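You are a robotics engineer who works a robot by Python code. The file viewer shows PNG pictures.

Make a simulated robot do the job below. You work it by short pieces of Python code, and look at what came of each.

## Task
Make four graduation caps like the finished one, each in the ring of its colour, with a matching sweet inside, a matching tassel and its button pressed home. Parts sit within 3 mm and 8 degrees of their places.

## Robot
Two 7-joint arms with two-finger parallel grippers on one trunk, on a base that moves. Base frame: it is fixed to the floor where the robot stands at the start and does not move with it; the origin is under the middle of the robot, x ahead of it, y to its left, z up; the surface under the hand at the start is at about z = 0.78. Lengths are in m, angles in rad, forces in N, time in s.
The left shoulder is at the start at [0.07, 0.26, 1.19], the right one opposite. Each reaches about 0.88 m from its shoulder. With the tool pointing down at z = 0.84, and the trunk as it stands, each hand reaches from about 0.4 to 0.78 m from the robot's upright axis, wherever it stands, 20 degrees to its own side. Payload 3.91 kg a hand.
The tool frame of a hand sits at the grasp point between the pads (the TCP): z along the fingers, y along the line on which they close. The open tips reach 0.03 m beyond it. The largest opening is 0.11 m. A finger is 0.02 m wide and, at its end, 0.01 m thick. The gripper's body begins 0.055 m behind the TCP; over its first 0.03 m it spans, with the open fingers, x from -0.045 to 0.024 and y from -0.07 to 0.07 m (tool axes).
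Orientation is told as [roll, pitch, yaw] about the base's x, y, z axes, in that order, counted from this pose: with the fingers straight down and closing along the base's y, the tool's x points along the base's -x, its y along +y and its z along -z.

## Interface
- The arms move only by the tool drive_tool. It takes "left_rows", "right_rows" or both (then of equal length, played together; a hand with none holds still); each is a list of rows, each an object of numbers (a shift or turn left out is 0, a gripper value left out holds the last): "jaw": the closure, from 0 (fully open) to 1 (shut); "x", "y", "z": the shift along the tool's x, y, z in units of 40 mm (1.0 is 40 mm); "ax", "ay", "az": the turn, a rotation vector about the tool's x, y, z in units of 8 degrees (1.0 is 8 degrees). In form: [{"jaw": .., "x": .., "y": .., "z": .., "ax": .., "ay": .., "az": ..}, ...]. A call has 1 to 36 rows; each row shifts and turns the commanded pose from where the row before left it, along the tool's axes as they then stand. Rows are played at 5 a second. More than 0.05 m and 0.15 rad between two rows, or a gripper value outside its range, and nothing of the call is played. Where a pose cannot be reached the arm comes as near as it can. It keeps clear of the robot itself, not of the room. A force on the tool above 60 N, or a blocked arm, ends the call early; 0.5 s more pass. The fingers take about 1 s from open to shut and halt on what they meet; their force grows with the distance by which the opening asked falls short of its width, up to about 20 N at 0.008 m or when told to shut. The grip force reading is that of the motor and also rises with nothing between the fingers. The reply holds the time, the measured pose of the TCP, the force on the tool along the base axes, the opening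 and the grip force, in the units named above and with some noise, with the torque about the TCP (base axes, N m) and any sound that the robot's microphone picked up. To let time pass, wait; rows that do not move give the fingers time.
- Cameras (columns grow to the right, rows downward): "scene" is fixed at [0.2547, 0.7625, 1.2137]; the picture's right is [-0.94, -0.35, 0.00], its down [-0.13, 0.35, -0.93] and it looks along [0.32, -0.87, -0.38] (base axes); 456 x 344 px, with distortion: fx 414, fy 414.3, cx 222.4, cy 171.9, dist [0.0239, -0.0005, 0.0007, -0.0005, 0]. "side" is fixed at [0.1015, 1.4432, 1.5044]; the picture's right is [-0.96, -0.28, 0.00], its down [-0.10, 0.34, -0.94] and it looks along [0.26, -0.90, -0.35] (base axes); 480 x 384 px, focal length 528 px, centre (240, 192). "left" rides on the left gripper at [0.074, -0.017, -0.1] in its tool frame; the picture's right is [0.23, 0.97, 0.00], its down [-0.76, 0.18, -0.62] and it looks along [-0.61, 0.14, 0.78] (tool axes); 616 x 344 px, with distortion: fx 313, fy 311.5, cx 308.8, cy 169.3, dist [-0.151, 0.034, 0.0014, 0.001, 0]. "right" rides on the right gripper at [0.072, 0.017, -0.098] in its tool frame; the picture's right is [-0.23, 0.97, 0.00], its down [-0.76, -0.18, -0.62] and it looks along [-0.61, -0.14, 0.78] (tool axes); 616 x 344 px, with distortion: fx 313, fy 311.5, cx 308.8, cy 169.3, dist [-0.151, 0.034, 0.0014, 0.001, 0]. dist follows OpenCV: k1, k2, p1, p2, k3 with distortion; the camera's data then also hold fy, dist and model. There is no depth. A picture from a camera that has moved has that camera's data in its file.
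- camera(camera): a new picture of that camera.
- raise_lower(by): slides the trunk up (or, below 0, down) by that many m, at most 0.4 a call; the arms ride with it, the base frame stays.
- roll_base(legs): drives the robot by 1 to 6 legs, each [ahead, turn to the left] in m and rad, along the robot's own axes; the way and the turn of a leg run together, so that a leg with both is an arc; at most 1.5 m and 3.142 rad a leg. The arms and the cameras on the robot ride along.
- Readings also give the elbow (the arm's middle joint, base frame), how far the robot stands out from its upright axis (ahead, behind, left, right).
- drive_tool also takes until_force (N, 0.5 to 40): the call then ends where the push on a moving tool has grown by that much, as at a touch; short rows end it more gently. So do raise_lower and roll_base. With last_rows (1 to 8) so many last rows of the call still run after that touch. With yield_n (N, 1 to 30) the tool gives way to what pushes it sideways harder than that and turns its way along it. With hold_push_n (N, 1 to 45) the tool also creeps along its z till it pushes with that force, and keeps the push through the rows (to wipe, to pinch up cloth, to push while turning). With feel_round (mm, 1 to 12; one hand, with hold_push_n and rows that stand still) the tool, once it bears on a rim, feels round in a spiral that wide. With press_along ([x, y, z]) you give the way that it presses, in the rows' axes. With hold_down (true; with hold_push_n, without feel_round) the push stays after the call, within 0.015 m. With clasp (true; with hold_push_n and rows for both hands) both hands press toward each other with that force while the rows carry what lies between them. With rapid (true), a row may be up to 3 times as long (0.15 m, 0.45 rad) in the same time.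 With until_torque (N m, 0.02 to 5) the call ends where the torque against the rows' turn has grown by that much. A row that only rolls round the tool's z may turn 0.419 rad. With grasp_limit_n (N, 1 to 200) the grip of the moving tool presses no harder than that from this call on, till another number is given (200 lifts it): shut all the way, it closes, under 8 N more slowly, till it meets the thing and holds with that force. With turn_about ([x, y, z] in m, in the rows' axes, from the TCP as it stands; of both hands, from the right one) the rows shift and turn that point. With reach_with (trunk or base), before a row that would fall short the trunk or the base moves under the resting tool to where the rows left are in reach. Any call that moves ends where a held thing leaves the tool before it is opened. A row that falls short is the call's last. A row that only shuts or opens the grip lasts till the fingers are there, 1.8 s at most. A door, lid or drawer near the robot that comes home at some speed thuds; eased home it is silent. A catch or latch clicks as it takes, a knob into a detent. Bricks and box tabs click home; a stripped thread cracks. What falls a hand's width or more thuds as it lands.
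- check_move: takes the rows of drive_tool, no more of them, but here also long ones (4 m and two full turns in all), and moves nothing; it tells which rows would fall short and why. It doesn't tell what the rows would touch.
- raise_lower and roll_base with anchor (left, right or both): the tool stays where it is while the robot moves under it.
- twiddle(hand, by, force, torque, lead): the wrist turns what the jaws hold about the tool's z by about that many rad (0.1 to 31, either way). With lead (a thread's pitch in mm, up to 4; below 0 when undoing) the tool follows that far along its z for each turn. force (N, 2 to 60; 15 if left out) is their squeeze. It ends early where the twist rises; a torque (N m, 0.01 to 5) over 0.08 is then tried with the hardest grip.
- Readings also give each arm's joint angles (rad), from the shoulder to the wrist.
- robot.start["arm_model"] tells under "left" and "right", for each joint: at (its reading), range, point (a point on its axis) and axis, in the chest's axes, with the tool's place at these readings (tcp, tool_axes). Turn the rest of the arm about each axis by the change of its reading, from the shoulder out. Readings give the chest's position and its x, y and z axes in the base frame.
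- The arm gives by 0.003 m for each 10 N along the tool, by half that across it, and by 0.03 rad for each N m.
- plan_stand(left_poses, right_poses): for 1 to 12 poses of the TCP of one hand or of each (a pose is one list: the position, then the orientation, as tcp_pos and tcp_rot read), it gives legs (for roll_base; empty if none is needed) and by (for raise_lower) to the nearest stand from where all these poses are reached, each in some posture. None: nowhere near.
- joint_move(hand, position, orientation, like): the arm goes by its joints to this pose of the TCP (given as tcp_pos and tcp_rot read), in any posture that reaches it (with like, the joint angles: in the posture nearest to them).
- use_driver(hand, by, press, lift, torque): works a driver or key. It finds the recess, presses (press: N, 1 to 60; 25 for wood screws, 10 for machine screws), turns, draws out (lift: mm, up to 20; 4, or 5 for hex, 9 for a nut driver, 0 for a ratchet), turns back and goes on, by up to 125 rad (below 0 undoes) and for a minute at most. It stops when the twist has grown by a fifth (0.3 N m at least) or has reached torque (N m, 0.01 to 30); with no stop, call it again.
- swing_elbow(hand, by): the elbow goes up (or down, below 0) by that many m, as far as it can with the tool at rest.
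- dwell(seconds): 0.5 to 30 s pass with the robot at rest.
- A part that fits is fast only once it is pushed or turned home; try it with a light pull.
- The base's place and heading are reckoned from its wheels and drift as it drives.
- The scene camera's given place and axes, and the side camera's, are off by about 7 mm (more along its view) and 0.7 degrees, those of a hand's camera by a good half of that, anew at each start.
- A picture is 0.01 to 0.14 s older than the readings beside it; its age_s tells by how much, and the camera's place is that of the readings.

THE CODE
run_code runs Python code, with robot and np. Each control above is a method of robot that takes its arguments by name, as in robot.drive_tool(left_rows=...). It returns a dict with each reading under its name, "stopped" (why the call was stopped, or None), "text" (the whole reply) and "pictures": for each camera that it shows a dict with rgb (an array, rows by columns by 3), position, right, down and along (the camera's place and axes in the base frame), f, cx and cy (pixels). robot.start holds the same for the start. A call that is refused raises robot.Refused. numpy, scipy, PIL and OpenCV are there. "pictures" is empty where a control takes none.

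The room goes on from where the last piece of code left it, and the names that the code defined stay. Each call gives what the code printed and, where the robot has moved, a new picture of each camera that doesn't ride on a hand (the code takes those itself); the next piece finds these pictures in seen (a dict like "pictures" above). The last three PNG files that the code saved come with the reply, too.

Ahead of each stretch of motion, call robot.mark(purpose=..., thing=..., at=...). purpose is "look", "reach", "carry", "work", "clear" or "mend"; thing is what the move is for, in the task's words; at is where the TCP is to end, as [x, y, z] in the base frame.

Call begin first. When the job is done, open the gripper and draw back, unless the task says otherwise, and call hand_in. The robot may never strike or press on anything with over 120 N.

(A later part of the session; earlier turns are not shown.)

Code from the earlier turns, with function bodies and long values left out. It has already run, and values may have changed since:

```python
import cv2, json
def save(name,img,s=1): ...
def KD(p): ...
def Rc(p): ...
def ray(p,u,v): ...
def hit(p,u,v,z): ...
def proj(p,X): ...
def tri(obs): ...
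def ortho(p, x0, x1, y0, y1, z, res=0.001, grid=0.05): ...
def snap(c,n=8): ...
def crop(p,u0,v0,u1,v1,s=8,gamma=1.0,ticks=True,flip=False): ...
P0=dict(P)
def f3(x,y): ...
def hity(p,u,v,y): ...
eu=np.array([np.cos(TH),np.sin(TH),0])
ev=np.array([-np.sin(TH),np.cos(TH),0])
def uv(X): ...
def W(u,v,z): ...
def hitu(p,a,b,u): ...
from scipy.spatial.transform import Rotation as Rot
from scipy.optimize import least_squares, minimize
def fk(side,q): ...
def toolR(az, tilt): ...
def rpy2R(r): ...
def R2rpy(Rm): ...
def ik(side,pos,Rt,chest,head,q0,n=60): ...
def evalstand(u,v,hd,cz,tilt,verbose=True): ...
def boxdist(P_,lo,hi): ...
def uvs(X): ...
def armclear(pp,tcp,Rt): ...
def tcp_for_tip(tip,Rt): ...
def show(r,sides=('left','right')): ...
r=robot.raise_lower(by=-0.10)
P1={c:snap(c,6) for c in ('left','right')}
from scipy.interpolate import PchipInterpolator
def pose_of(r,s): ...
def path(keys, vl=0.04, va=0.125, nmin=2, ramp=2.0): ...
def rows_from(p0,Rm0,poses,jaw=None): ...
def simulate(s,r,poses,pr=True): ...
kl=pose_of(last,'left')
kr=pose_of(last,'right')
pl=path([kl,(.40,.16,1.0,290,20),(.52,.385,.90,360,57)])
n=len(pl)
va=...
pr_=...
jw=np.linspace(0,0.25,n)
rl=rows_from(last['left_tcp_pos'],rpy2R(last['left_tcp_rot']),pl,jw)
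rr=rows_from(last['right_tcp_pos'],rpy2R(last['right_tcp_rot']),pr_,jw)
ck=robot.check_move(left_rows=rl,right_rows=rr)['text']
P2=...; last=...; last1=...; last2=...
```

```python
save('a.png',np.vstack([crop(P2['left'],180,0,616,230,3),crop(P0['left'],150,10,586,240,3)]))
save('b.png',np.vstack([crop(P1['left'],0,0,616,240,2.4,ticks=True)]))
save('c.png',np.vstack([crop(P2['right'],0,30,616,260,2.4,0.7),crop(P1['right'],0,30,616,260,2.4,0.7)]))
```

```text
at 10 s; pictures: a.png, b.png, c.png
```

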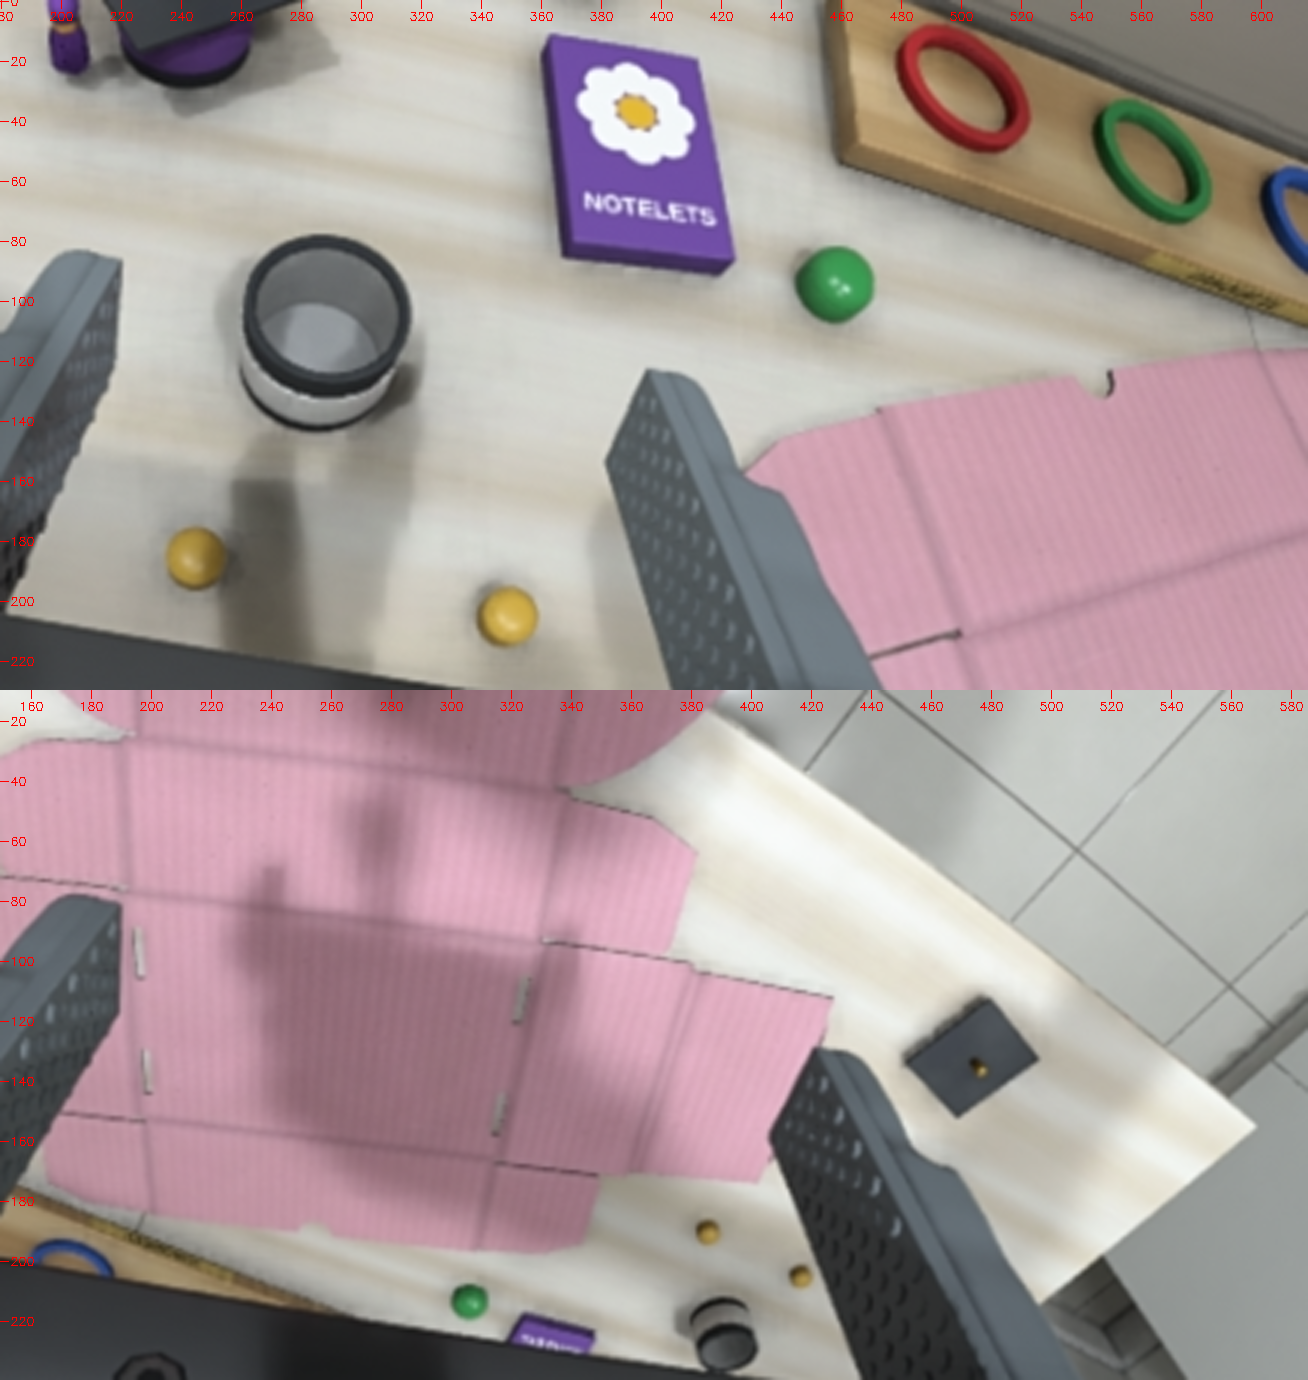

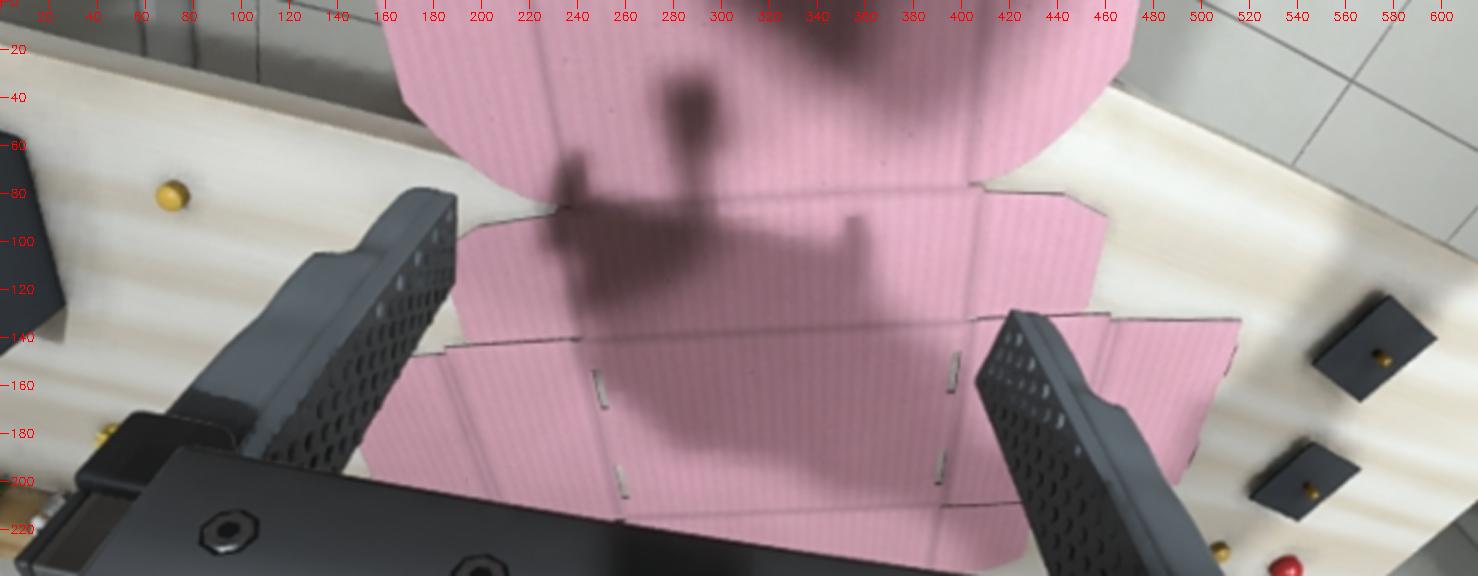

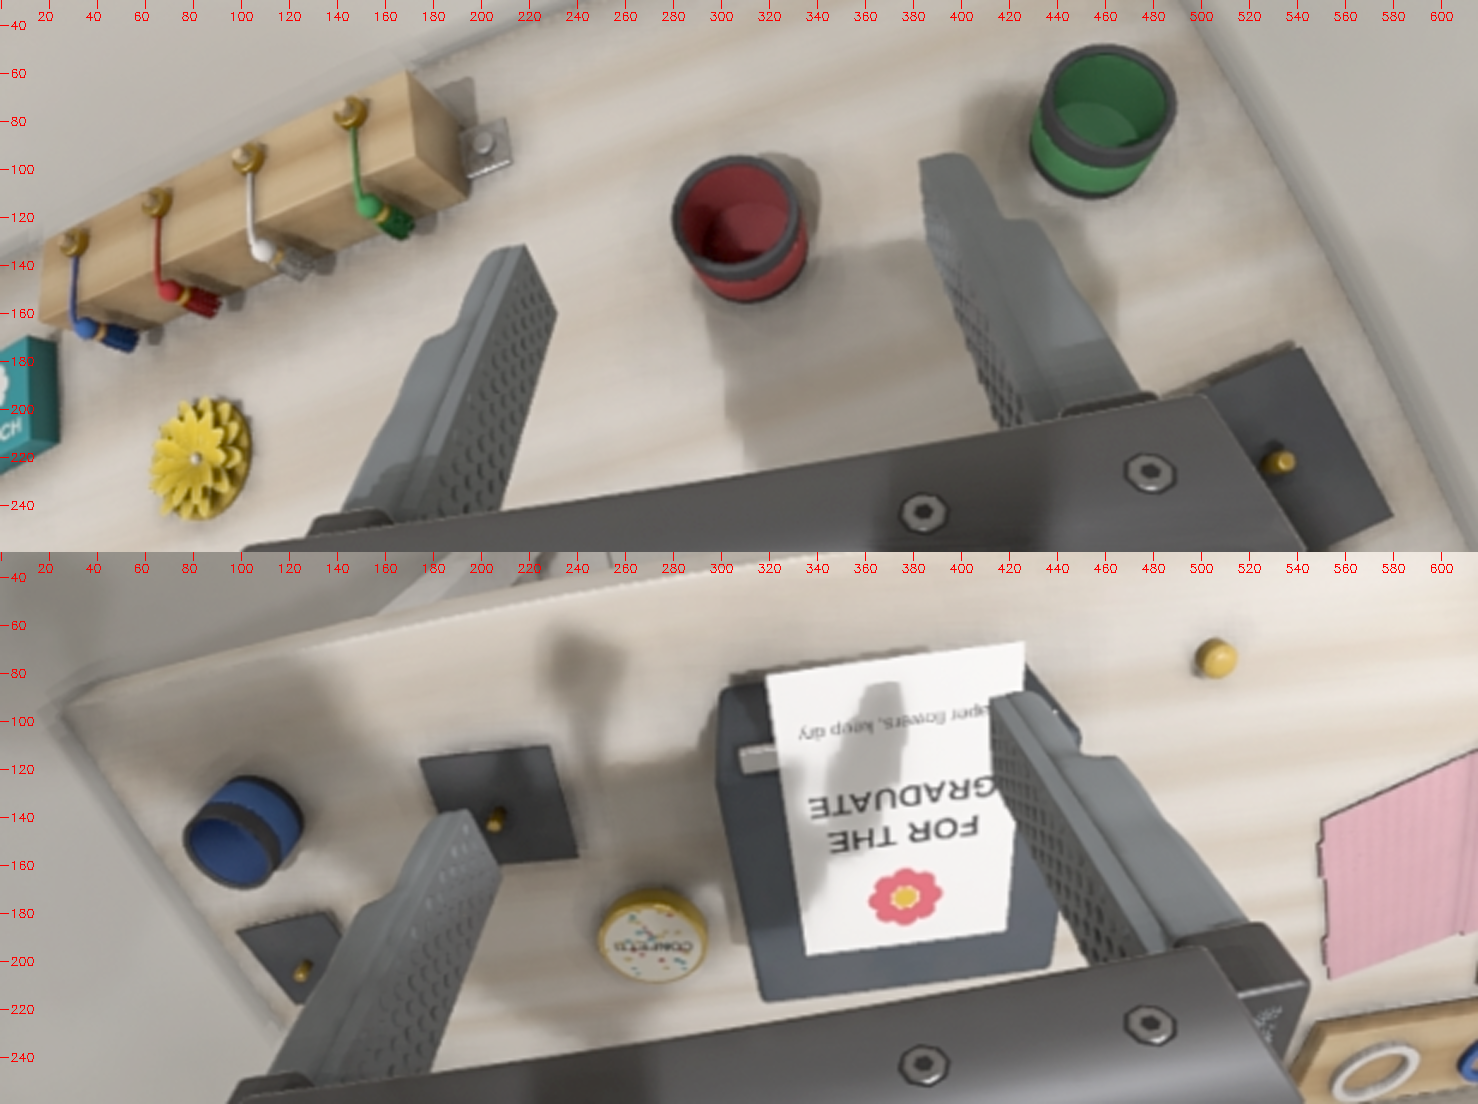

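```python
# nominal mounts (camera axes in tool frame), from the camera data
def nommount(s):
    sg=1 if s=='left' else -1
    Rm=np.array([[sg*0.2289,0.9735,0],[-0.761,sg*0.179,-0.6236],[-0.607,sg*0.1427,0.7818]]); U,_,Vt=np.linalg.svd(Rm)
    return np.array([0.074,-0.017,-0.100]) if s=='left' else np.array([0.072,0.017,-0.098]), U@Vt
for s in ('left','right'):
    for PP,r in ((P0,robot.start),(P1,last1),(P2,last2)):
        p=PP[s]; Rt=rpy2R(r[s+'_tcp_rot']); t=np.array(r[s+'_tcp_pos']); print(s,Rt.T@(p['position']-t),Rot.from_matrix(nommount(s)[1].T@Rc(p)@Rt).as_rotvec())
VIEWS={'L0':('left',P0['left'],True),'R0':('right',P0['right'],True),'L1':('left',P1['left'],False),'R1':('right',P1['right'],False),'L2':('left',P2['left'],False),'R2':('right',P2['right'],False),'S':('scene',P0['scene'],False),'D':('side',P0['side'],False)}
cv={'L2':lambda X,Y:(180+X/3-.5,Y/3-.5),'L0':lambda X,Y:(150+X/3-.5,10+(Y-690)/3-.5),'L1':lambda X,Y:(X/2.4-.5,Y/2.4-.5),'R2':lambda X,Y:(X/2.4-.5,30+Y/2.4-.5),'R1':lambda X,Y:(X/2.4-.5,30+(Y-552)/2.4-.5),'R0':lambda X,Y:(X/4-.5,Y/4-.5),'S':lambda X,Y:(X,Y),'D':lambda X,Y:(X,Y)}
raw={'btnA':dict(L2=(508,616),L0=(707,1232),S=(157.2,250.2),D=(196.4,259)),
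'btnB':dict(L2=(196,558),L0=(800,1276),L1=(1220,551),S=(123,271),D=(178.3,270.7)),
'sweetG':dict(L2=(835,284.5),L0=(470,1301),S=(149,209.7),D=(183.3,235.2)),
'slit':dict(L2=(961,634),L0=(493,1163),L1=(942,506)),
'pk1':dict(L2=(566,256),L0=(595,1332),S=(119.5,226.7)),
'A1':dict(L0=(906,1059),L1=(1311,362),S=f3(664,856),D=(241,275)),'A2':dict(L0=(989,997),L1=(1390,296),S=f3(737,909),D=(256.2,282.8)),
'A3':dict(L0=(1039,1059),L1=(1437,338),S=f3(653,962)),'A4':dict(L0=(957,1117),L1=(1360,402),S=f3(581,903),D=(225.7,283)),
'Apin':dict(L0=(981,1071),L1=(1384,360),S=f3(658,886)),
'B1':dict(L1=(1249,495),S=f3(470,822),D=(200,271.2)),'B2':dict(L1=(1310,441),S=f3(536,868),D=(215.3,278)),'B3':dict(L1=(1361,468),S=f3(448,918)),'B4':dict(L1=(1298,521),S=f3(384,868),D=(185.7,279)),
'pinkc':dict(L0=(833,997),L1=(1241,319),S=f3(738,819),D=(254,269)),'pinkd':dict(L0=(696,852),L1=(1108,214)),
's1':dict(L0=(139,952),L1=(600,388),S=f3(805,560)),'s2':dict(L0=(147,1071),L1=(622,481),S=f3(718,550)),'s3':dict(L0=(521,1000),L1=(953,372),S=f3(753,674)),'s4':dict(L0=(499,1113),L1=(940,467),S=f3(650,659)),
'btnN':dict(L1=(172,196),R1=(1216,658),S=(329.3,162.7),D=(311.5,198.3)),
'Dpin':dict(R2=(1286,461),R1=(302,973),R0=(145,281)),'D1':dict(R2=(1303,348),R0=(135,353),R1=(297,1003)),'D2':dict(R2=(1393,516),R0=(55,194),R1=(237,931)),'D3':dict(R0=(205,176),R1=(328,911)),
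'Cpin':dict(R1=(493,826),R0=(474,33)),'C1':dict(R1=(579,857),R0=(601,127)),
'bow':dict(R2=(196,459),R0=(1283,585),L0=((9-150+.5)*3,690+(98.3-10+.5)*3),S=(276.7,142.7)),
'tG':dict(R2=(370,207),R0=(959,751)),'tW':dict(R2=(263,251),R0=(1090,758)),'tR':dict(R2=(170,292),R0=(1223,765)),'tB':dict(R2=(86,328),R0=(1354,769)),
'rimR':dict(R2=(736,213),R0=(590,612),S=(308.3,119.3),D=(296.7,161.3)),'rimG':dict(R2=(1109,98),R0=(275,606),S=(323.5,112.5),D=(310,154.5)),
'rimW':dict(L2=(327,310),S=(108,240),D=(165.6,253.3)),
'flower':dict(R1=(905,897),R0=(1020,163),S=(336.5,125.7)),'card1':dict(R1=(806,955),R0=(872,251)),'card2':dict(R1=(1005,930),R0=(1176,260)),'conf':dict(R1=(653,944),R0=(699,307)),
'sweetW':dict(S=(277.7,153),D=(271.8,191.2),L0=((56.5-150+.5)*3,690+(92.3-10+.5)*3),R0=(386.3*4,116.8*4)),
'shelf1':dict(S=f3(345,160),D=f3(517,405)),'shelf1b':dict(S=f3(345,185),D=f3(517,423)),'shelf2':dict(S=f3(794,105),D=f3(780,318)),'shelf2b':dict(S=f3(794,126),D=f3(780,332)),'shelf3':dict(S=f3(133,133),D=f3(347,377)),
}
OB={k:{v:cv[v](*xy) for v,xy in d.items()} for k,d in raw.items()}
FING={'left':[((1,-.055),(189.8,81)),((-1,-.055),(189.3,117)),((1,.055),(421,128.3)),((-1,.055),(405.8,158.5)),((1,-.041),(220.2,86.2)),((1,.041),(395.5,122.5)),((-1,.041),(381.2,153.2))],
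 'right':[((1,-.055),(194.3,136.6)),((-1,-.055),(208.8,163.7)),((1,.055),(411.7,90)),((-1,.055),(413,122)),((1,-.041),(218.2,131.6)),((-1,-.041),(231.6,159.9)),((1,.041),(382.4,96.2))]}
PLANE={k:0.0 for k in('slit','pinkc','pinkd','s1','s2','s3','s4')}
CAL={c:np.zeros(6) for c in ('left','right','scene','side')}
def corr(p,c,cal=None,extra=None,odo=None):
    x=(CAL if cal is None else cal)[c]; Rm=Rc(p); pos=np.array(p['position'])+Rm.T@x[:3]; Rm=Rot.from_rotvec(x[3:]).as_matrix()@Rm
    if extra is not None: pos=pos+extra[:3]; Rm=Rm@Rot.from_rotvec(extra[3:]).as_matrix().T
    if odo is not None:
        Rz=Rot.from_euler('z',odo[2]).as_matrix(); pos=Rz@pos+np.r_[odo[:2],0]; Rm=Rm@Rz.T
    q=dict(p); q['position']=pos; q['right'],q['down'],q['along']=Rm; return q
def toolcam(s,cal=None):
    t,Rm=nommount(s); q=dict(P0[s]); q['position']=t; q['right'],q['down'],q['along']=Rm; return corr(q,s,cal)
PT={}
def ba(pr=True):
    names=list(OB); hv=[v for v in VIEWS if VIEWS[v][0] in('left','right')]; cams=list(CAL)
    for k in names:
        if k not in PT: PT[k]=tri([(corr(VIEWS[v][1],VIEWS[v][0]),*xy) for v,xy in OB[k].items()])[0]
    x0=np.r_[np.concatenate([CAL[c] for c in cams]),np.zeros(3),0.01,0.782,np.zeros(6*len(hv)),np.concatenate([PT[k] for k in names])]
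    def unpack(x):
        cal={c:x[6*i:6*i+6] for i,c in enumerate(cams)}; ex={v:x[29+6*i:35+6*i] for i,v in enumerate(hv)}
        return cal,x[24:27],x[27],x[28],ex,dict(zip(names,x[29+6*len(hv):].reshape(-1,3)))
    def res(x,det=False):
        cal,odo,fw,zp,ex,pt=unpack(x); out=[];dd={}
        for v,(c,p,o) in VIEWS.items():
            ks=[k for k in names if v in OB[k]]
            if not ks: continue
            e=proj(corr(p,c,cal,ex.get(v),odo if o else None),[pt[k] for k in ks])-np.array([OB[k][v] for k in ks]); out.append(e.ravel()/0.5)
            dd[v]=(ks,e)
        for s in FING:
            e=proj(toolcam(s,cal),[(a*fw,y,.03) for (a,y),_ in FING[s]])-np.array([b for _,b in FING[s]]); out.append(e.ravel()/0.7); dd[s]=(list(range(len(e))),e)
        for c in cams: out.append(cal[c]/(np.r_[[.004]*3,[.008]*3]*(1 if c in FING else 2)))
        out.append(odo/[.004,.004,.006]); out.append([(fw-.01)/.001])
        for v in hv: out.append(ex[v]/np.r_[[.0007]*3,[.0015]*3])
        out.append([(pt[k][2]-zp-h)/.0007 for k,h in PLANE.items()])
        return dd if det else np.concatenate(out)
    sol=least_squares(res,x0,loss='soft_l1',x_scale=0.01,max_nfev=40)
    cal,odo,fw,zp,ex,pt=unpack(sol.x); CAL.update(cal); PT.update(pt)
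    if pr:
        for c in cams: print(c,cal[c])
        print('odo',odo,'fw',fw,'zp',zp)
        for v in hv: print(v,ex[v])
        for v,(ks,e) in res(sol.x,True).items(): print(v,'rms %.2f'%np.sqrt((e**2).mean()),[(k,np.round(x,1).tolist()) for k,x in zip(ks,e) if np.abs(x).max()>1.0])
    return ex,odo
EX,ODO=ba()
for k in PT: print(k,uv(PT[k]))
```

```text
left [ 0.0695 -0.0164 -0.0999] [ 0.0002 -0.0025  0.0006]
left [ 0.0733 -0.0156 -0.0983] [-0.0005  0.0025 -0.0032]
left [ 0.0742 -0.0189 -0.0981] [-0.0012  0.0008 -0.0004]
right [ 0.0715  0.0151 -0.1004] [ 0.0006 -0.0004  0.0003]
right [ 0.0717  0.017  -0.0989] [-0.0002  0.0006  0.    ]
right [ 0.072   0.0176 -0.0985] [-0.0019 -0.003   0.004 ]
left [ 0.002   0.0011  0.0024 -0.0014  0.008  -0.0024]
right [ 0.0026 -0.0017 -0.0089 -0.0017 -0.0048 -0.0068]
scene [-0.0008 -0.0027  0.0064  0.0039  0.0005  0.0061]
side [-0.0126  0.0057 -0.0037 -0.0005 -0.0025  0.0084]
odo [-0.0008 -0.      0.0011] fw 0.009254909308989524 zp 0.7766480421527293
L0 [-0.0004 -0.0002  0.0001 -0.0002  0.0002 -0.002 ]
R0 [ 0.0004  0.0002 -0.0002  0.0012 -0.0001  0.0007]
L1 [-0.0003  0.0001  0.0005  0.0003  0.      0.0013]
R1 [-0.0001  0.0007  0.0004 -0.0007 -0.0002  0.0005]
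L2 [ 0.0001 -0.0003 -0.0004  0.      0.      0.0002]
R2 [ 0.0002 -0.0004 -0.0003  0.0003 -0.0006 -0.0009]
L0 rms 0.31 [('slit', [1.0, -0.4])]
R0 rms 0.41 [('rimR', [0.3, 2.1])]
L1 rms 0.27 []
R1 rms 0.19 []
L2 rms 0.14 []
R2 rms 0.11 []
S rms 0.38 [('pk1', [0.6, 2.5])]
D rms 0.27 [('shelf1', [-0.4, 1.0])]
left rms 0.32 []
right rms 0.52 [(3, [0.2, 1.3])]
btnA [0.5348 0.3328 0.7776]
btnB [0.5361 0.4159 0.7774]
sweetG [0.665  0.2286 0.7799]
slit [0.5519 0.1853 0.7769]
pk1 [0.6518 0.3235 0.7774]
A1 [0.3714 0.3485 0.7825]
A2 [0.3163 0.3611 0.7833]
A3 [0.3283 0.4177 0.7833]
A4 [0.384  0.4056 0.7828]
Apin [0.3506 0.3825 0.7943]
B1 [0.4787 0.3909 0.782 ]
B2 [0.4228 0.3976 0.7815]
B3 [0.4302 0.4552 0.783 ]
B4 [0.4868 0.4476 0.7828]
pinkc [0.3638 0.2886 0.7762]
pinkd [0.3355 0.1748 0.7766]
s1 [ 0.521  -0.0492  0.7767]
s2 [ 0.592  -0.0222  0.7766]
s3 [0.4495 0.1421 0.7768]
s4 [0.52   0.1688 0.7766]
btnN [ 0.4594 -0.2928  0.7808]
Dpin [ 0.5545 -0.7414  0.7958]
D1 [ 0.5848 -0.7678  0.786 ]
D2 [ 0.5278 -0.7709  0.7864]
D3 [ 0.5239 -0.7125  0.7858]
Cpin [ 0.4822 -0.601   0.7985]
C1 [ 0.5128 -0.5738  0.7864]
bow [ 0.6734 -0.3585  0.7825]
tG [ 0.7349 -0.4775  0.811 ]
tW [ 0.7346 -0.4279  0.8125]
tR [ 0.7353 -0.3779  0.8121]
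tB [ 0.7362 -0.3282  0.8122]
rimR [ 0.6813 -0.6084  0.8077]
rimG [ 0.678  -0.7353  0.809 ]
rimW [0.598  0.3947 0.8064]
flower [ 0.5047 -0.4376  0.8525]
card1 [ 0.5278 -0.4763  0.8525]
card2 [ 0.5283 -0.3993  0.8518]
conf [ 0.5698 -0.5524  0.7879]
sweetW [ 0.6196 -0.2717  0.7823]
shelf1 [0.6199 0.3221 1.1322]
shelf1b [0.6149 0.3281 1.1192]
shelf2 [ 0.6238 -0.169   1.1353]
shelf2b [ 0.6263 -0.1745  1.1175]
shelf3 [0.8368 0.3189 1.1324]
at 10 s; pictures: none, as the robot has not moved
```

```python
A=[]
for i in range(5):
    r=robot.dwell(seconds=0.5); row=[]
    for s in ('left','right'):
        p=robot.camera(camera=s)['pictures'][s]; t,Rm=nommount(s); Rt=Rc(p).T@Rm
        row+= list(r[s+'_tcp_pos'])+list(p['position']-Rt@t)+list(Rot.from_matrix(rpy2R(r[s+'_tcp_rot'])@rpy2R(last[s+'_tcp_rot']).T).as_rotvec())+list(Rot.from_matrix(Rt@rpy2R(last[s+'_tcp_rot']).T).as_rotvec())
    A.append(row)
A=np.array(A); print(A[:,:12]); print(A[:,12:]); print(A.std(0,ddof=1))
print(W(*pl[-1][:3]),W(*pr_[-1][:3]),last['left_tcp_pos'],last['right_tcp_pos'])
print(r['text'])
```

```text
[[0.6053 0.2255 0.9008 0.6074 0.227  0.8999 0.     0.     0.     0.0012 0.0006 0.0001]
 [0.6053 0.2254 0.9008 0.6074 0.2269 0.8999 0.     0.     0.     0.0013 0.0006 0.    ]
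 [0.6052 0.2254 0.9008 0.6074 0.2269 0.8999 0.     0.     0.     0.0013 0.0006 0.0001]
 [0.6052 0.2254 0.9008 0.6074 0.227  0.8999 0.     0.     0.     0.0014 0.0007 0.0001]
 [0.6052 0.2255 0.9008 0.6074 0.227  0.8999 0.     0.     0.     0.0014 0.0006 0.0002]]
[[ 0.4177 -0.7514  0.9042  0.4172 -0.752   0.9046  0.      0.      0.     -0.003  -0.0018  0.0038]
 [ 0.4177 -0.7514  0.9042  0.4171 -0.752   0.9045  0.      0.      0.     -0.003  -0.0018  0.0038]
 [ 0.4177 -0.7515  0.9042  0.4171 -0.7521  0.9045  0.      0.      0.     -0.003  -0.0017  0.0038]
 [ 0.4177 -0.7515  0.9042  0.4171 -0.7521  0.9045  0.      0.      0.     -0.003  -0.0018  0.0038]
 [ 0.4176 -0.7515  0.9042  0.4171 -0.7521  0.9045  0.      0.      0.     -0.0029 -0.0017  0.0038]]
[0.0001 0.0001 0.     0.     0.0001 0.     0.     0.     0.     0.     0.     0.     0.     0.0001 0.     0.     0.0001 0.     0.     0.     0.     0.
 0.     0.    ]
[0.6068 0.2246 0.9   ] [ 0.417  -0.7512  0.905 ] [0.6054, 0.2258, 0.9006] [0.4177, -0.7513, 0.9042]
time: 12.4
left_tcp_pos: [0.6052, 0.2255, 0.9008]
left_tcp_rot: [-0.004, 0.993, 2.855]
left_wrist_force: [-0.2, 1.1, 0.1]
left_mean force: [0.18, 0.13, 0.1]
left_torque: [-0.01, 0.01, -0.02]
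left_opening: 0.0821
left_gripper_force: 0.1
left_joint angles: [1.571, 1.189, -1.709, 2.3, -0.742, -0.876, -0.915]
left_elbow: [0.3628, 0.5371, 1.0886]
right_tcp_pos: [0.4176, -0.7515, 0.9042]
right_tcp_rot: [-0.004, 0.961, 2.716]
right_wrist_force: [0.3, 0.4, -0.5]
right_mean force: [0.09, -0.13, 0.37]
right_torque: [0.01, -0.02, 0.02]
right_opening: 0.0821
right_gripper_force: 0.1
right_joint angles: [-0.485, 1.88, -0.033, 1.712, -0.15, -0.264, -1.117]
right_elbow: [0.0171, -0.6382, 1.1766]
trunk travel left (down, up): [-0.6, 0.34]
robot x, y, heading: [-0.0014, 0.0006, -0.21]
stands out: [0.605, 0.284, 0.669, 0.705]
chest position: [0.0013, 0.0015, 1.0931]
chest axes: [[0.978, -0.2087, -0.0001], [0.2087, 0.978, 0.0001], [0.0001, -0.0001, 1.0]]
at 12 s; pictures: scene, side
```

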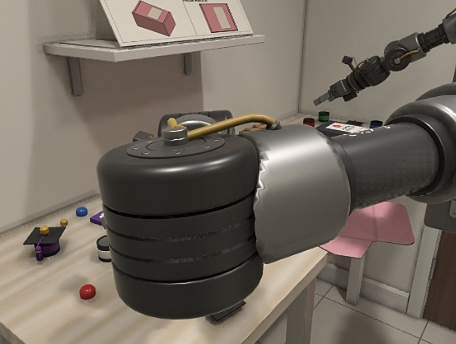

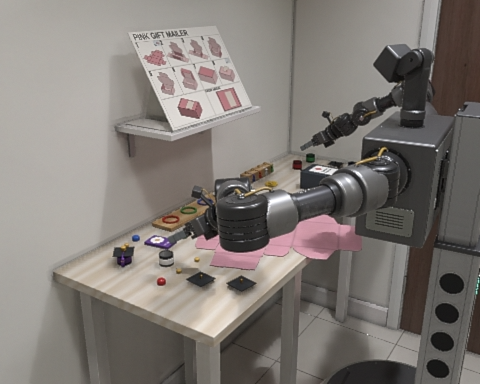

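```python
def sources(r,p,s):
    t,Rm=nommount(s); Rt=Rc(p).T@Rm; U,_,Vt=np.linalg.svd(Rt); Rt=U@Vt
    cam=(p['position']-Rt@t,Rt)
    rd=(np.array(r[s+'_tcp_pos']),rpy2R(r[s+'_tcp_rot']))
    tf,Rf,_,_=fk(s,r[s+'_joint angles']); C=np.array(r['chest axes']).T
    if r['time']>1: C=Rot.from_euler('z',-0.2102).as_matrix() if abs(C[1,0]+0.2087)<0.01 or abs(C[0,1]+0.2087)<0.01 else C
    return rd,cam,(np.array(r['chest position'])+C@tf,C@Rf)
for s in ('left','right'):
    for PP,r in ((P0,robot.start),(P1,last1),(P2,last2)):
        rd,cam,f=sources(r,PP[s],s)
        print(s,'cam-rd',1000*(cam[0]-rd[0]),'fk-rd',1000*(f[0]-rd[0]),'| rot',1000*Rot.from_matrix(cam[1]@rd[1].T).as_rotvec(),1000*Rot.from_matrix(f[1]@rd[1].T).as_rotvec())
print(robot.start['text'][-300:])
```

```text
left cam-rd [ 4.2426  0.6711 -0.2304] fk-rd [ 0.3722 -0.4149 -0.0547] | rot [0.2453 2.467  0.6292] [-0.0402  2.8258  0.4303]
left cam-rd [ 1.1557  0.8615 -1.498 ] fk-rd [-1.1473 -0.2663 -0.1903] | rot [-0.9652 -2.3315 -3.1497] [-1.0385 -0.0452 -0.0245]
left cam-rd [ 2.1013  1.471  -0.8948] fk-rd [ 1.9343  1.895  -0.0594] | rot [1.163  0.5415 0.7669] [2.0086 0.6549 2.2643]
right cam-rd [ 0.4625 -1.8168  2.3754] fk-rd [-0.089  -0.9282  1.3411] | rot [0.5716 0.443  0.3492] [-0.2583  0.8055 -0.4409]
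right cam-rd [ 0.3151 -0.0466  0.9954] fk-rd [0.6932 0.4976 0.1011] | rot [-0.3732 -0.5756  0.0161] [-0.1119 -2.8882  0.6643]
right cam-rd [-0.4378 -0.5866  0.3738] fk-rd [1.591  1.8873 1.2127] | rot [-3.2417 -1.8882  3.8874] [-0.3351 -1.755   1.5309]
.246, 0.408, 2.258]
right_elbow: [0.1419, -0.5813, 1.3728]
trunk travel left (down, up): [-0.7, 0.24]
robot x, y, heading: [0.0029, 0.002, 0.001]
stands out: [0.43, 0.284, 0.323, 0.668]
chest position: [0.0, -0.0003, 1.19]
chest axes: [[1.0, 0.0, -0.0001], [0.0, 1.0, 0.0003], [0.0001, -0.0003, 1.0]]
at 12 s; pictures: none, as the robot has not moved
```

```python
from scipy.ndimage import map_coordinates, gaussian_filter
def fuse(r,p,s):
    src=sources(r,p,s); w=np.array([1.0,0.55,0.55]); w/=w.sum()
    pos=sum(a*b[0] for a,b in zip(w,src)); Rm=Rot.from_matrix([b[1] for b in src]).mean([1,1,1]).as_matrix()
    return pos,Rm
def campose(p,s,pos,Rt):
    t,Rm=nommount(s); q=dict(p); q['position']=pos+Rt@t; q['right'],q['down'],q['along']=Rm@Rt.T; q['tool']=(pos,Rt); return q
for i,(PP,r) in enumerate(((P0,robot.start),(P1,last1),(P2,last2))):
    for s in ('left','right'):
        VIEWS[s[0].upper()+str(i)]=(s,campose(PP[s],s,*fuse(r,PP[s],s)),i==0)
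del OB['pk1']['S']; del OB['rimR']['R0']
EX,ODO=ba()
def view(v): c,p,o=VIEWS[v]; return corr(p,c,None,EX.get(v),ODO if o else None)
for k in PT: print(k,uv(PT[k]),end='; ')
def edges(p,pts,nrm,rng=3.0,sig=0.6,chan=None):
    im=p['rgb'].astype(np.float32)
    if chan is not None: im=chan(im)[...,None]
    ts=np.arange(-rng-1,rng+1.01,0.25); Q=pts[:,None,:]+ts[None,:,None]*nrm[:,None,:]
    prof=np.stack([map_coordinates(im[...,c],[Q[...,1],Q[...,0]],order=1,mode='nearest') for c in range(im.shape[2])],-1)
    prof=gaussian_filter(prof,(0,sig*4,0)); g=np.linalg.norm(np.gradient(prof,axis=1),axis=2)*4
    g[:,:4]=0; g[:,-4:]=0
    gw=g*np.exp(-0.5*(ts/(1.2*rng))**2); j=np.clip(gw.argmax(1),5,len(ts)-6); i=np.arange(len(pts))
    a,b,c=g[i,j-1],g[i,j],g[i,j+1]; d=np.clip(0.5*(a-c)/np.minimum(a-2*b+c,-1e-6),-1,1)
    ok=(pts[:,0]>2)&(pts[:,0]<im.shape[1]-3)&(pts[:,1]>2)&(pts[:,1]<im.shape[0]-3)
    return ts[j]+0.25*d,b*ok
def circ(c,r,a0=0,a1=360,n=48):
    # c in table frame; angles in table frame (0 = +u)
    a=np.radians(np.linspace(a0,a1,n,endpoint=(a1-a0)<360)); C=W(*c)
    return C+r*(np.cos(a)[:,None]*eu+np.sin(a)[:,None]*ev), -np.sin(a)[:,None]*eu+np.cos(a)[:,None]*ev
def seg(a,b,n=12,t0=.1,t1=.9):
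    A,B=W(*a),W(*b); t=np.linspace(t0,t1,n)[:,None]; return A+t*(B-A),np.tile((B-A)/np.linalg.norm(B-A),(n,1))
def fit(model,x0,rngs=(4,2.5,1.5,1.5),gmin=4,prior=None,chan=None):
    # model(x) -> list of (view,(pts,tangents))
    x=np.array(x0,float)
    for rg in rngs:
        tg=[]
        for p,(X,Tn) in model(x):
            a=proj(p,X); t=proj(p,X+1e-4*Tn)-a; t/=np.linalg.norm(t,axis=1)[:,None]+1e-12; nr=np.stack([-t[:,1],t[:,0]],1)
            d,g=edges(p,a,nr,rg,chan=chan); tg.append((a+d[:,None]*nr,nr,np.clip(g/(3*gmin),0,1)*(g>gmin)))
        def res(x):
            o=[w*((proj(p,X)-a)*nr).sum(1) for (p,(X,_)),(a,nr,w) in zip(model(x),tg)]
            if prior is not None: o.append(np.atleast_1d(prior(x)))
            return np.concatenate(o)
        sol=least_squares(res,x,loss='cauchy',f_scale=0.35,x_scale=0.001); x=sol.x
    e=sol.fun[sol.fun!=0]; return x,float(np.median(np.abs(e)))
def overlay(p,curves,s=6,m=14,gamma=0.7,box=None):
    A=np.vstack([proj(p,X) for X in curves]); H,Wd=p['rgb'].shape[:2]
    u0,v0,u1,v1=box or (max(0,int(A[:,0].min()-m)),max(0,int(A[:,1].min()-m)),min(Wd,int(A[:,0].max()+m)),min(H,int(A[:,1].max()+m)))
    im=crop(p,u0,v0,u1,v1,s,gamma)
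    for a in A: cv2.circle(im,(int((a[0]-u0+.5)*s),int((a[1]-v0+.5)*s)),1,(255,255,0),-1)
    return im
def tile(ims,w=1500):
    rows=[];cur=[];cw=0
    for im in ims:
        if cw+im.shape[1]>w and cur: rows.append(cur);cur=[];cw=0
        cur.append(im);cw+=im.shape[1]+4
    rows.append(cur); Wd=max(sum(i.shape[1]+4 for i in r) for r in rows); out=[]
    for r in rows:
        h=max(i.shape[0] for i in r)+4; o=np.full((h,Wd,3),255,np.uint8); x=0
        for i in r: o[:i.shape[0],x:x+i.shape[1]]=i; x+=i.shape[1]+4
        out.append(o)
    return np.vstack(out)
L2,R2=view('L2'),view('R2'); ims=[]
for p,k in ((L2,'rimW'),(R2,'rimR'),(R2,'rimG')):
    c=uv(PT[k]); ca=np.degrees(np.arctan2(*(uv(p['position'])-c)[1::-1]))
    mod=lambda x:[(p,circ((x[0],x[1],c[2]),x[2],ca+80,ca+280)),(p,circ((x[0],x[1],c[2]),x[3])),(p,circ((x[0],x[1],x[4]),x[2],ca-60,ca+60,24))]
    x,e=fit(mod,[c[0],c[1],.021,.018,c[2]-.032]); print('\n',k,c,x,e); ims.append(overlay(p,[m[1][0] for m in mod(x)]))
save('a.png',tile(ims))
```

```text
left [ 0.0018  0.0007  0.0024  0.001   0.0073 -0.002 ]
right [ 0.0023 -0.0021 -0.009   0.0006 -0.0061 -0.0064]
scene [ 0.0032 -0.0039  0.0059  0.0039  0.0032  0.004 ]
side [-0.007   0.0042 -0.0036 -0.0003 -0.0001  0.0066]
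odo [-0.0002 -0.0005  0.0005] fw 0.009265957260337567 zp 0.7778213789142284
L0 [-0.0002  0.      0.0002 -0.      0.     -0.0006]
R0 [ 0.0002 -0.     -0.      0.0008 -0.0001  0.0003]
L1 [-0.0002 -0.0001  0.0002  0.0002 -0.      0.0003]
R1 [-0.      0.0006  0.0004 -0.0005 -0.0002  0.0003]
L2 [ 0.0001 -0.0002 -0.0003 -0.      0.      0.0004]
R2 [ 0.0001 -0.0002 -0.0004 -0.     -0.0002 -0.0003]
L0 rms 0.29 [('slit', [1.1, -0.4])]
R0 rms 0.22 []
L1 rms 0.27 []
R1 rms 0.18 []
L2 rms 0.09 []
R2 rms 0.09 []
S rms 0.18 []
D rms 0.26 []
left rms 0.31 []
right rms 0.52 [(3, [0.2, 1.3])]
btnA [0.5335 0.332  0.7791]; btnB [0.5348 0.4149 0.7789]; sweetG [0.6635 0.2282 0.7813]; slit [0.5507 0.1846 0.7781]; pk1 [0.6505 0.3227 0.7782]; A1 [0.3701 0.3474 0.7837]; A2 [0.315  0.3599 0.7844]; A3 [0.3268 0.4165 0.7845]; A4 [0.3826 0.4045 0.7841]; Apin [0.3491 0.3813 0.7955]; B1 [0.4772 0.39   0.7835]; B2 [0.4213 0.3965 0.7829]; B3 [0.4287 0.4541 0.7845]; B4 [0.4853 0.4467 0.7843]; pinkc [0.3625 0.2875 0.7774]; pinkd [0.3344 0.1736 0.7778]; s1 [ 0.5201 -0.0498  0.7779]; s2 [ 0.5911 -0.0228  0.7778]; s3 [0.4484 0.1412 0.7779]; s4 [0.5189 0.1681 0.7778]; btnN [ 0.459  -0.2933  0.7817]; Dpin [ 0.5542 -0.7398  0.7964]; D1 [ 0.5844 -0.766   0.7867]; D2 [ 0.5275 -0.7691  0.7872]; D3 [ 0.5236 -0.7109  0.7865]; Cpin [ 0.4822 -0.6002  0.7987]; C1 [ 0.5127 -0.5731  0.7867]; bow [ 0.6728 -0.3586  0.7836]; tG [ 0.7339 -0.4772  0.8118]; tW [ 0.7337 -0.4278  0.8133]; tR [ 0.7346 -0.378   0.8129]; tB [ 0.7356 -0.3285  0.8129]; rimR [ 0.681  -0.6071  0.8083]; rimG [ 0.6771 -0.7335  0.8099]; rimW [0.5963 0.3939 0.8082]; flower [ 0.5044 -0.4374  0.8527]; card1 [ 0.5275 -0.476   0.8527]; card2 [ 0.5279 -0.3992  0.8521]; conf [ 0.5694 -0.5517  0.7886]; sweetW [ 0.6191 -0.2722  0.783 ]; shelf1 [0.6177 0.3209 1.134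 ]; shelf1b [0.6126 0.3271 1.121 ]; shelf2 [ 0.6219 -0.1692  1.1363]; shelf2b [ 0.6244 -0.1746  1.1186]; shelf3 [0.8342 0.3184 1.1347]; 
 rimW [0.5963 0.3939 0.8082] [0.5967 0.3937 0.0216 0.0178 0.7779] 0.12582304231861263

 rimR [ 0.681  -0.6071  0.8083] [ 0.6819 -0.6064  0.021   0.0209  0.774 ] 0.10576643223114912

 rimG [ 0.6771 -0.7335  0.8099] [ 0.6773 -0.7342  0.021   0.021   0.7771] 0.06277645112573248
at 12 s; pictures: a.png
```

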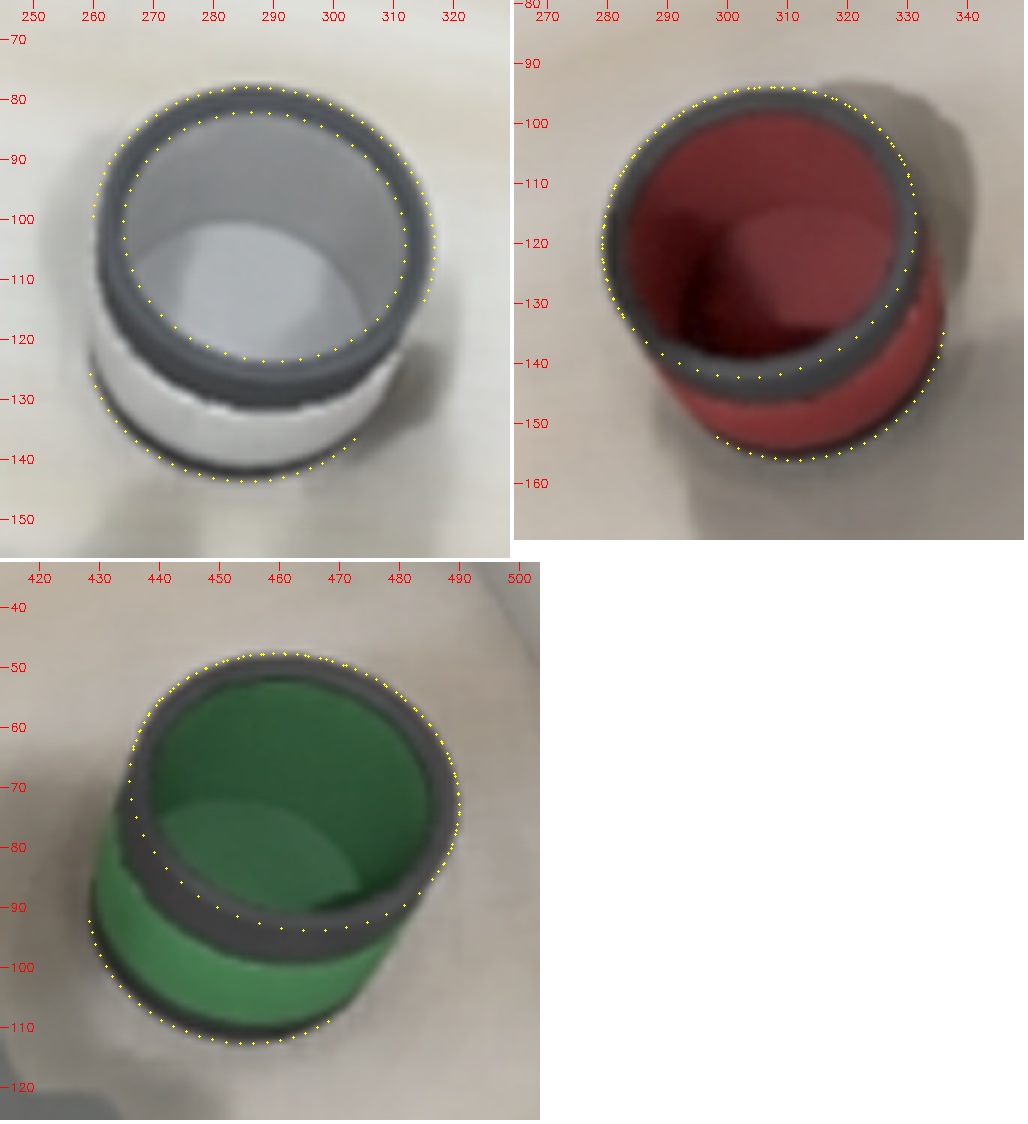

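```python
Sv,Dv,R1v,R0v=view('S'),view('D'),view('R1'),view('R0')
RG={}
for k,obs in {'R':[(L2,500.5,28),(Sv,137.3,184),(Dv,170.5,218.5),(R0v,596,200.5)],'G':[(L2,563.5,52.5),(Sv,165,172.7),(Dv,188.5,209.7),(R0v,556,200.5)],'B':[(Sv,189.7,162.5),(Dv,205,200.8)],'W':[(Sv,211,153.5),(Dv,220,193),(R1v,573,246.5)]}.items():
    X,e=tri(obs); print(k,uv(X),e,[uv(hit(p,a,b,.792))[:2] for p,a,b in obs]); RG[k]=uv(X)
ims=[crop(L2,465,0,616,100,7),crop(R1v,530,215,616,275,7),crop(Sv,110,140,240,205,7)]
save('a.png',tile(ims,1700))
for n,o in {'box far-right':[(R1v,*cv['R1'](762,1002)),(R0v,*cv['R0'](807,342))],'box far-left':[(R1v,*cv['R1'](1050,966)),(R0v,*cv['R0'](1252,353))]}.items(): print(n,uv(tri(o)[0]))
print('box near-right',uv(hit(R1v,*cv['R1'](720,688),.851)),'card near',uv(hit(R1v,*cv['R1'](766,675),.852)),uv(hit(R1v,*cv['R1'](1025,641),.852)))
print('box near-left base',uv(hit(Sv,344.5,156,.776)),uv(hit(Sv,312.5,149.5,.776)))
print('blue cup',uv(hit(R1v,*cv['R1'](229,849),.808)))
print('finished',[uv(hit(Sv,*xy,.811)) for xy in [(23,243.3),(35,226.7),(65.5,226.5),(55,242.7)]])
```

```text
R [0.7602 0.173  0.7966] [array([0.1, 0.9]), array([0.3, 0.7]), array([-0.1, -0.1]), array([0.4, 1.2])] [array([0.7677, 0.168 ]), array([0.7723, 0.1634]), array([0.7664, 0.1654]), array([0.7614, 0.1769])]
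G [0.7589 0.0777 0.7967] [array([-0. ,  0.7]), array([0.2, 0.3]), array([-0.3, -0.4]), array([0. , 0.1])] [array([0.7663, 0.0702]), array([0.7691, 0.068 ]), array([0.7631, 0.0706]), array([0.7631, 0.0836])]
B [ 0.7524 -0.0134  0.8001] [array([ 0., -0.]), array([-0.,  0.])] [array([ 0.7665, -0.0293]), array([ 0.7647, -0.0301])]
W [ 0.7565 -0.1147  0.7974] [array([ 0.1, -0.2]), array([-0.1,  0. ]), array([-0.1, -0.2])] [array([ 0.7651, -0.1252]), array([ 0.7645, -0.127 ]), array([ 0.7659, -0.1071])]
box far-right [ 0.5538 -0.4969  0.8501]
box far-left [ 0.5533 -0.3785  0.8502]
box near-right [ 0.4152 -0.4895  0.851 ] card near [ 0.4129 -0.4754  0.852 ] [ 0.4131 -0.399   0.852 ]
box near-left base [ 0.4512 -0.3911  0.776 ] [ 0.5563 -0.3874  0.776 ]
blue cup [ 0.4665 -0.7211  0.808 ]
finished [array([0.7058, 0.4943, 0.811 ]), array([0.7441, 0.449 , 0.811 ]), array([0.6979, 0.4136, 0.811 ]), array([0.6618, 0.4592, 0.811 ])]
at 12 s; pictures: a.png
```

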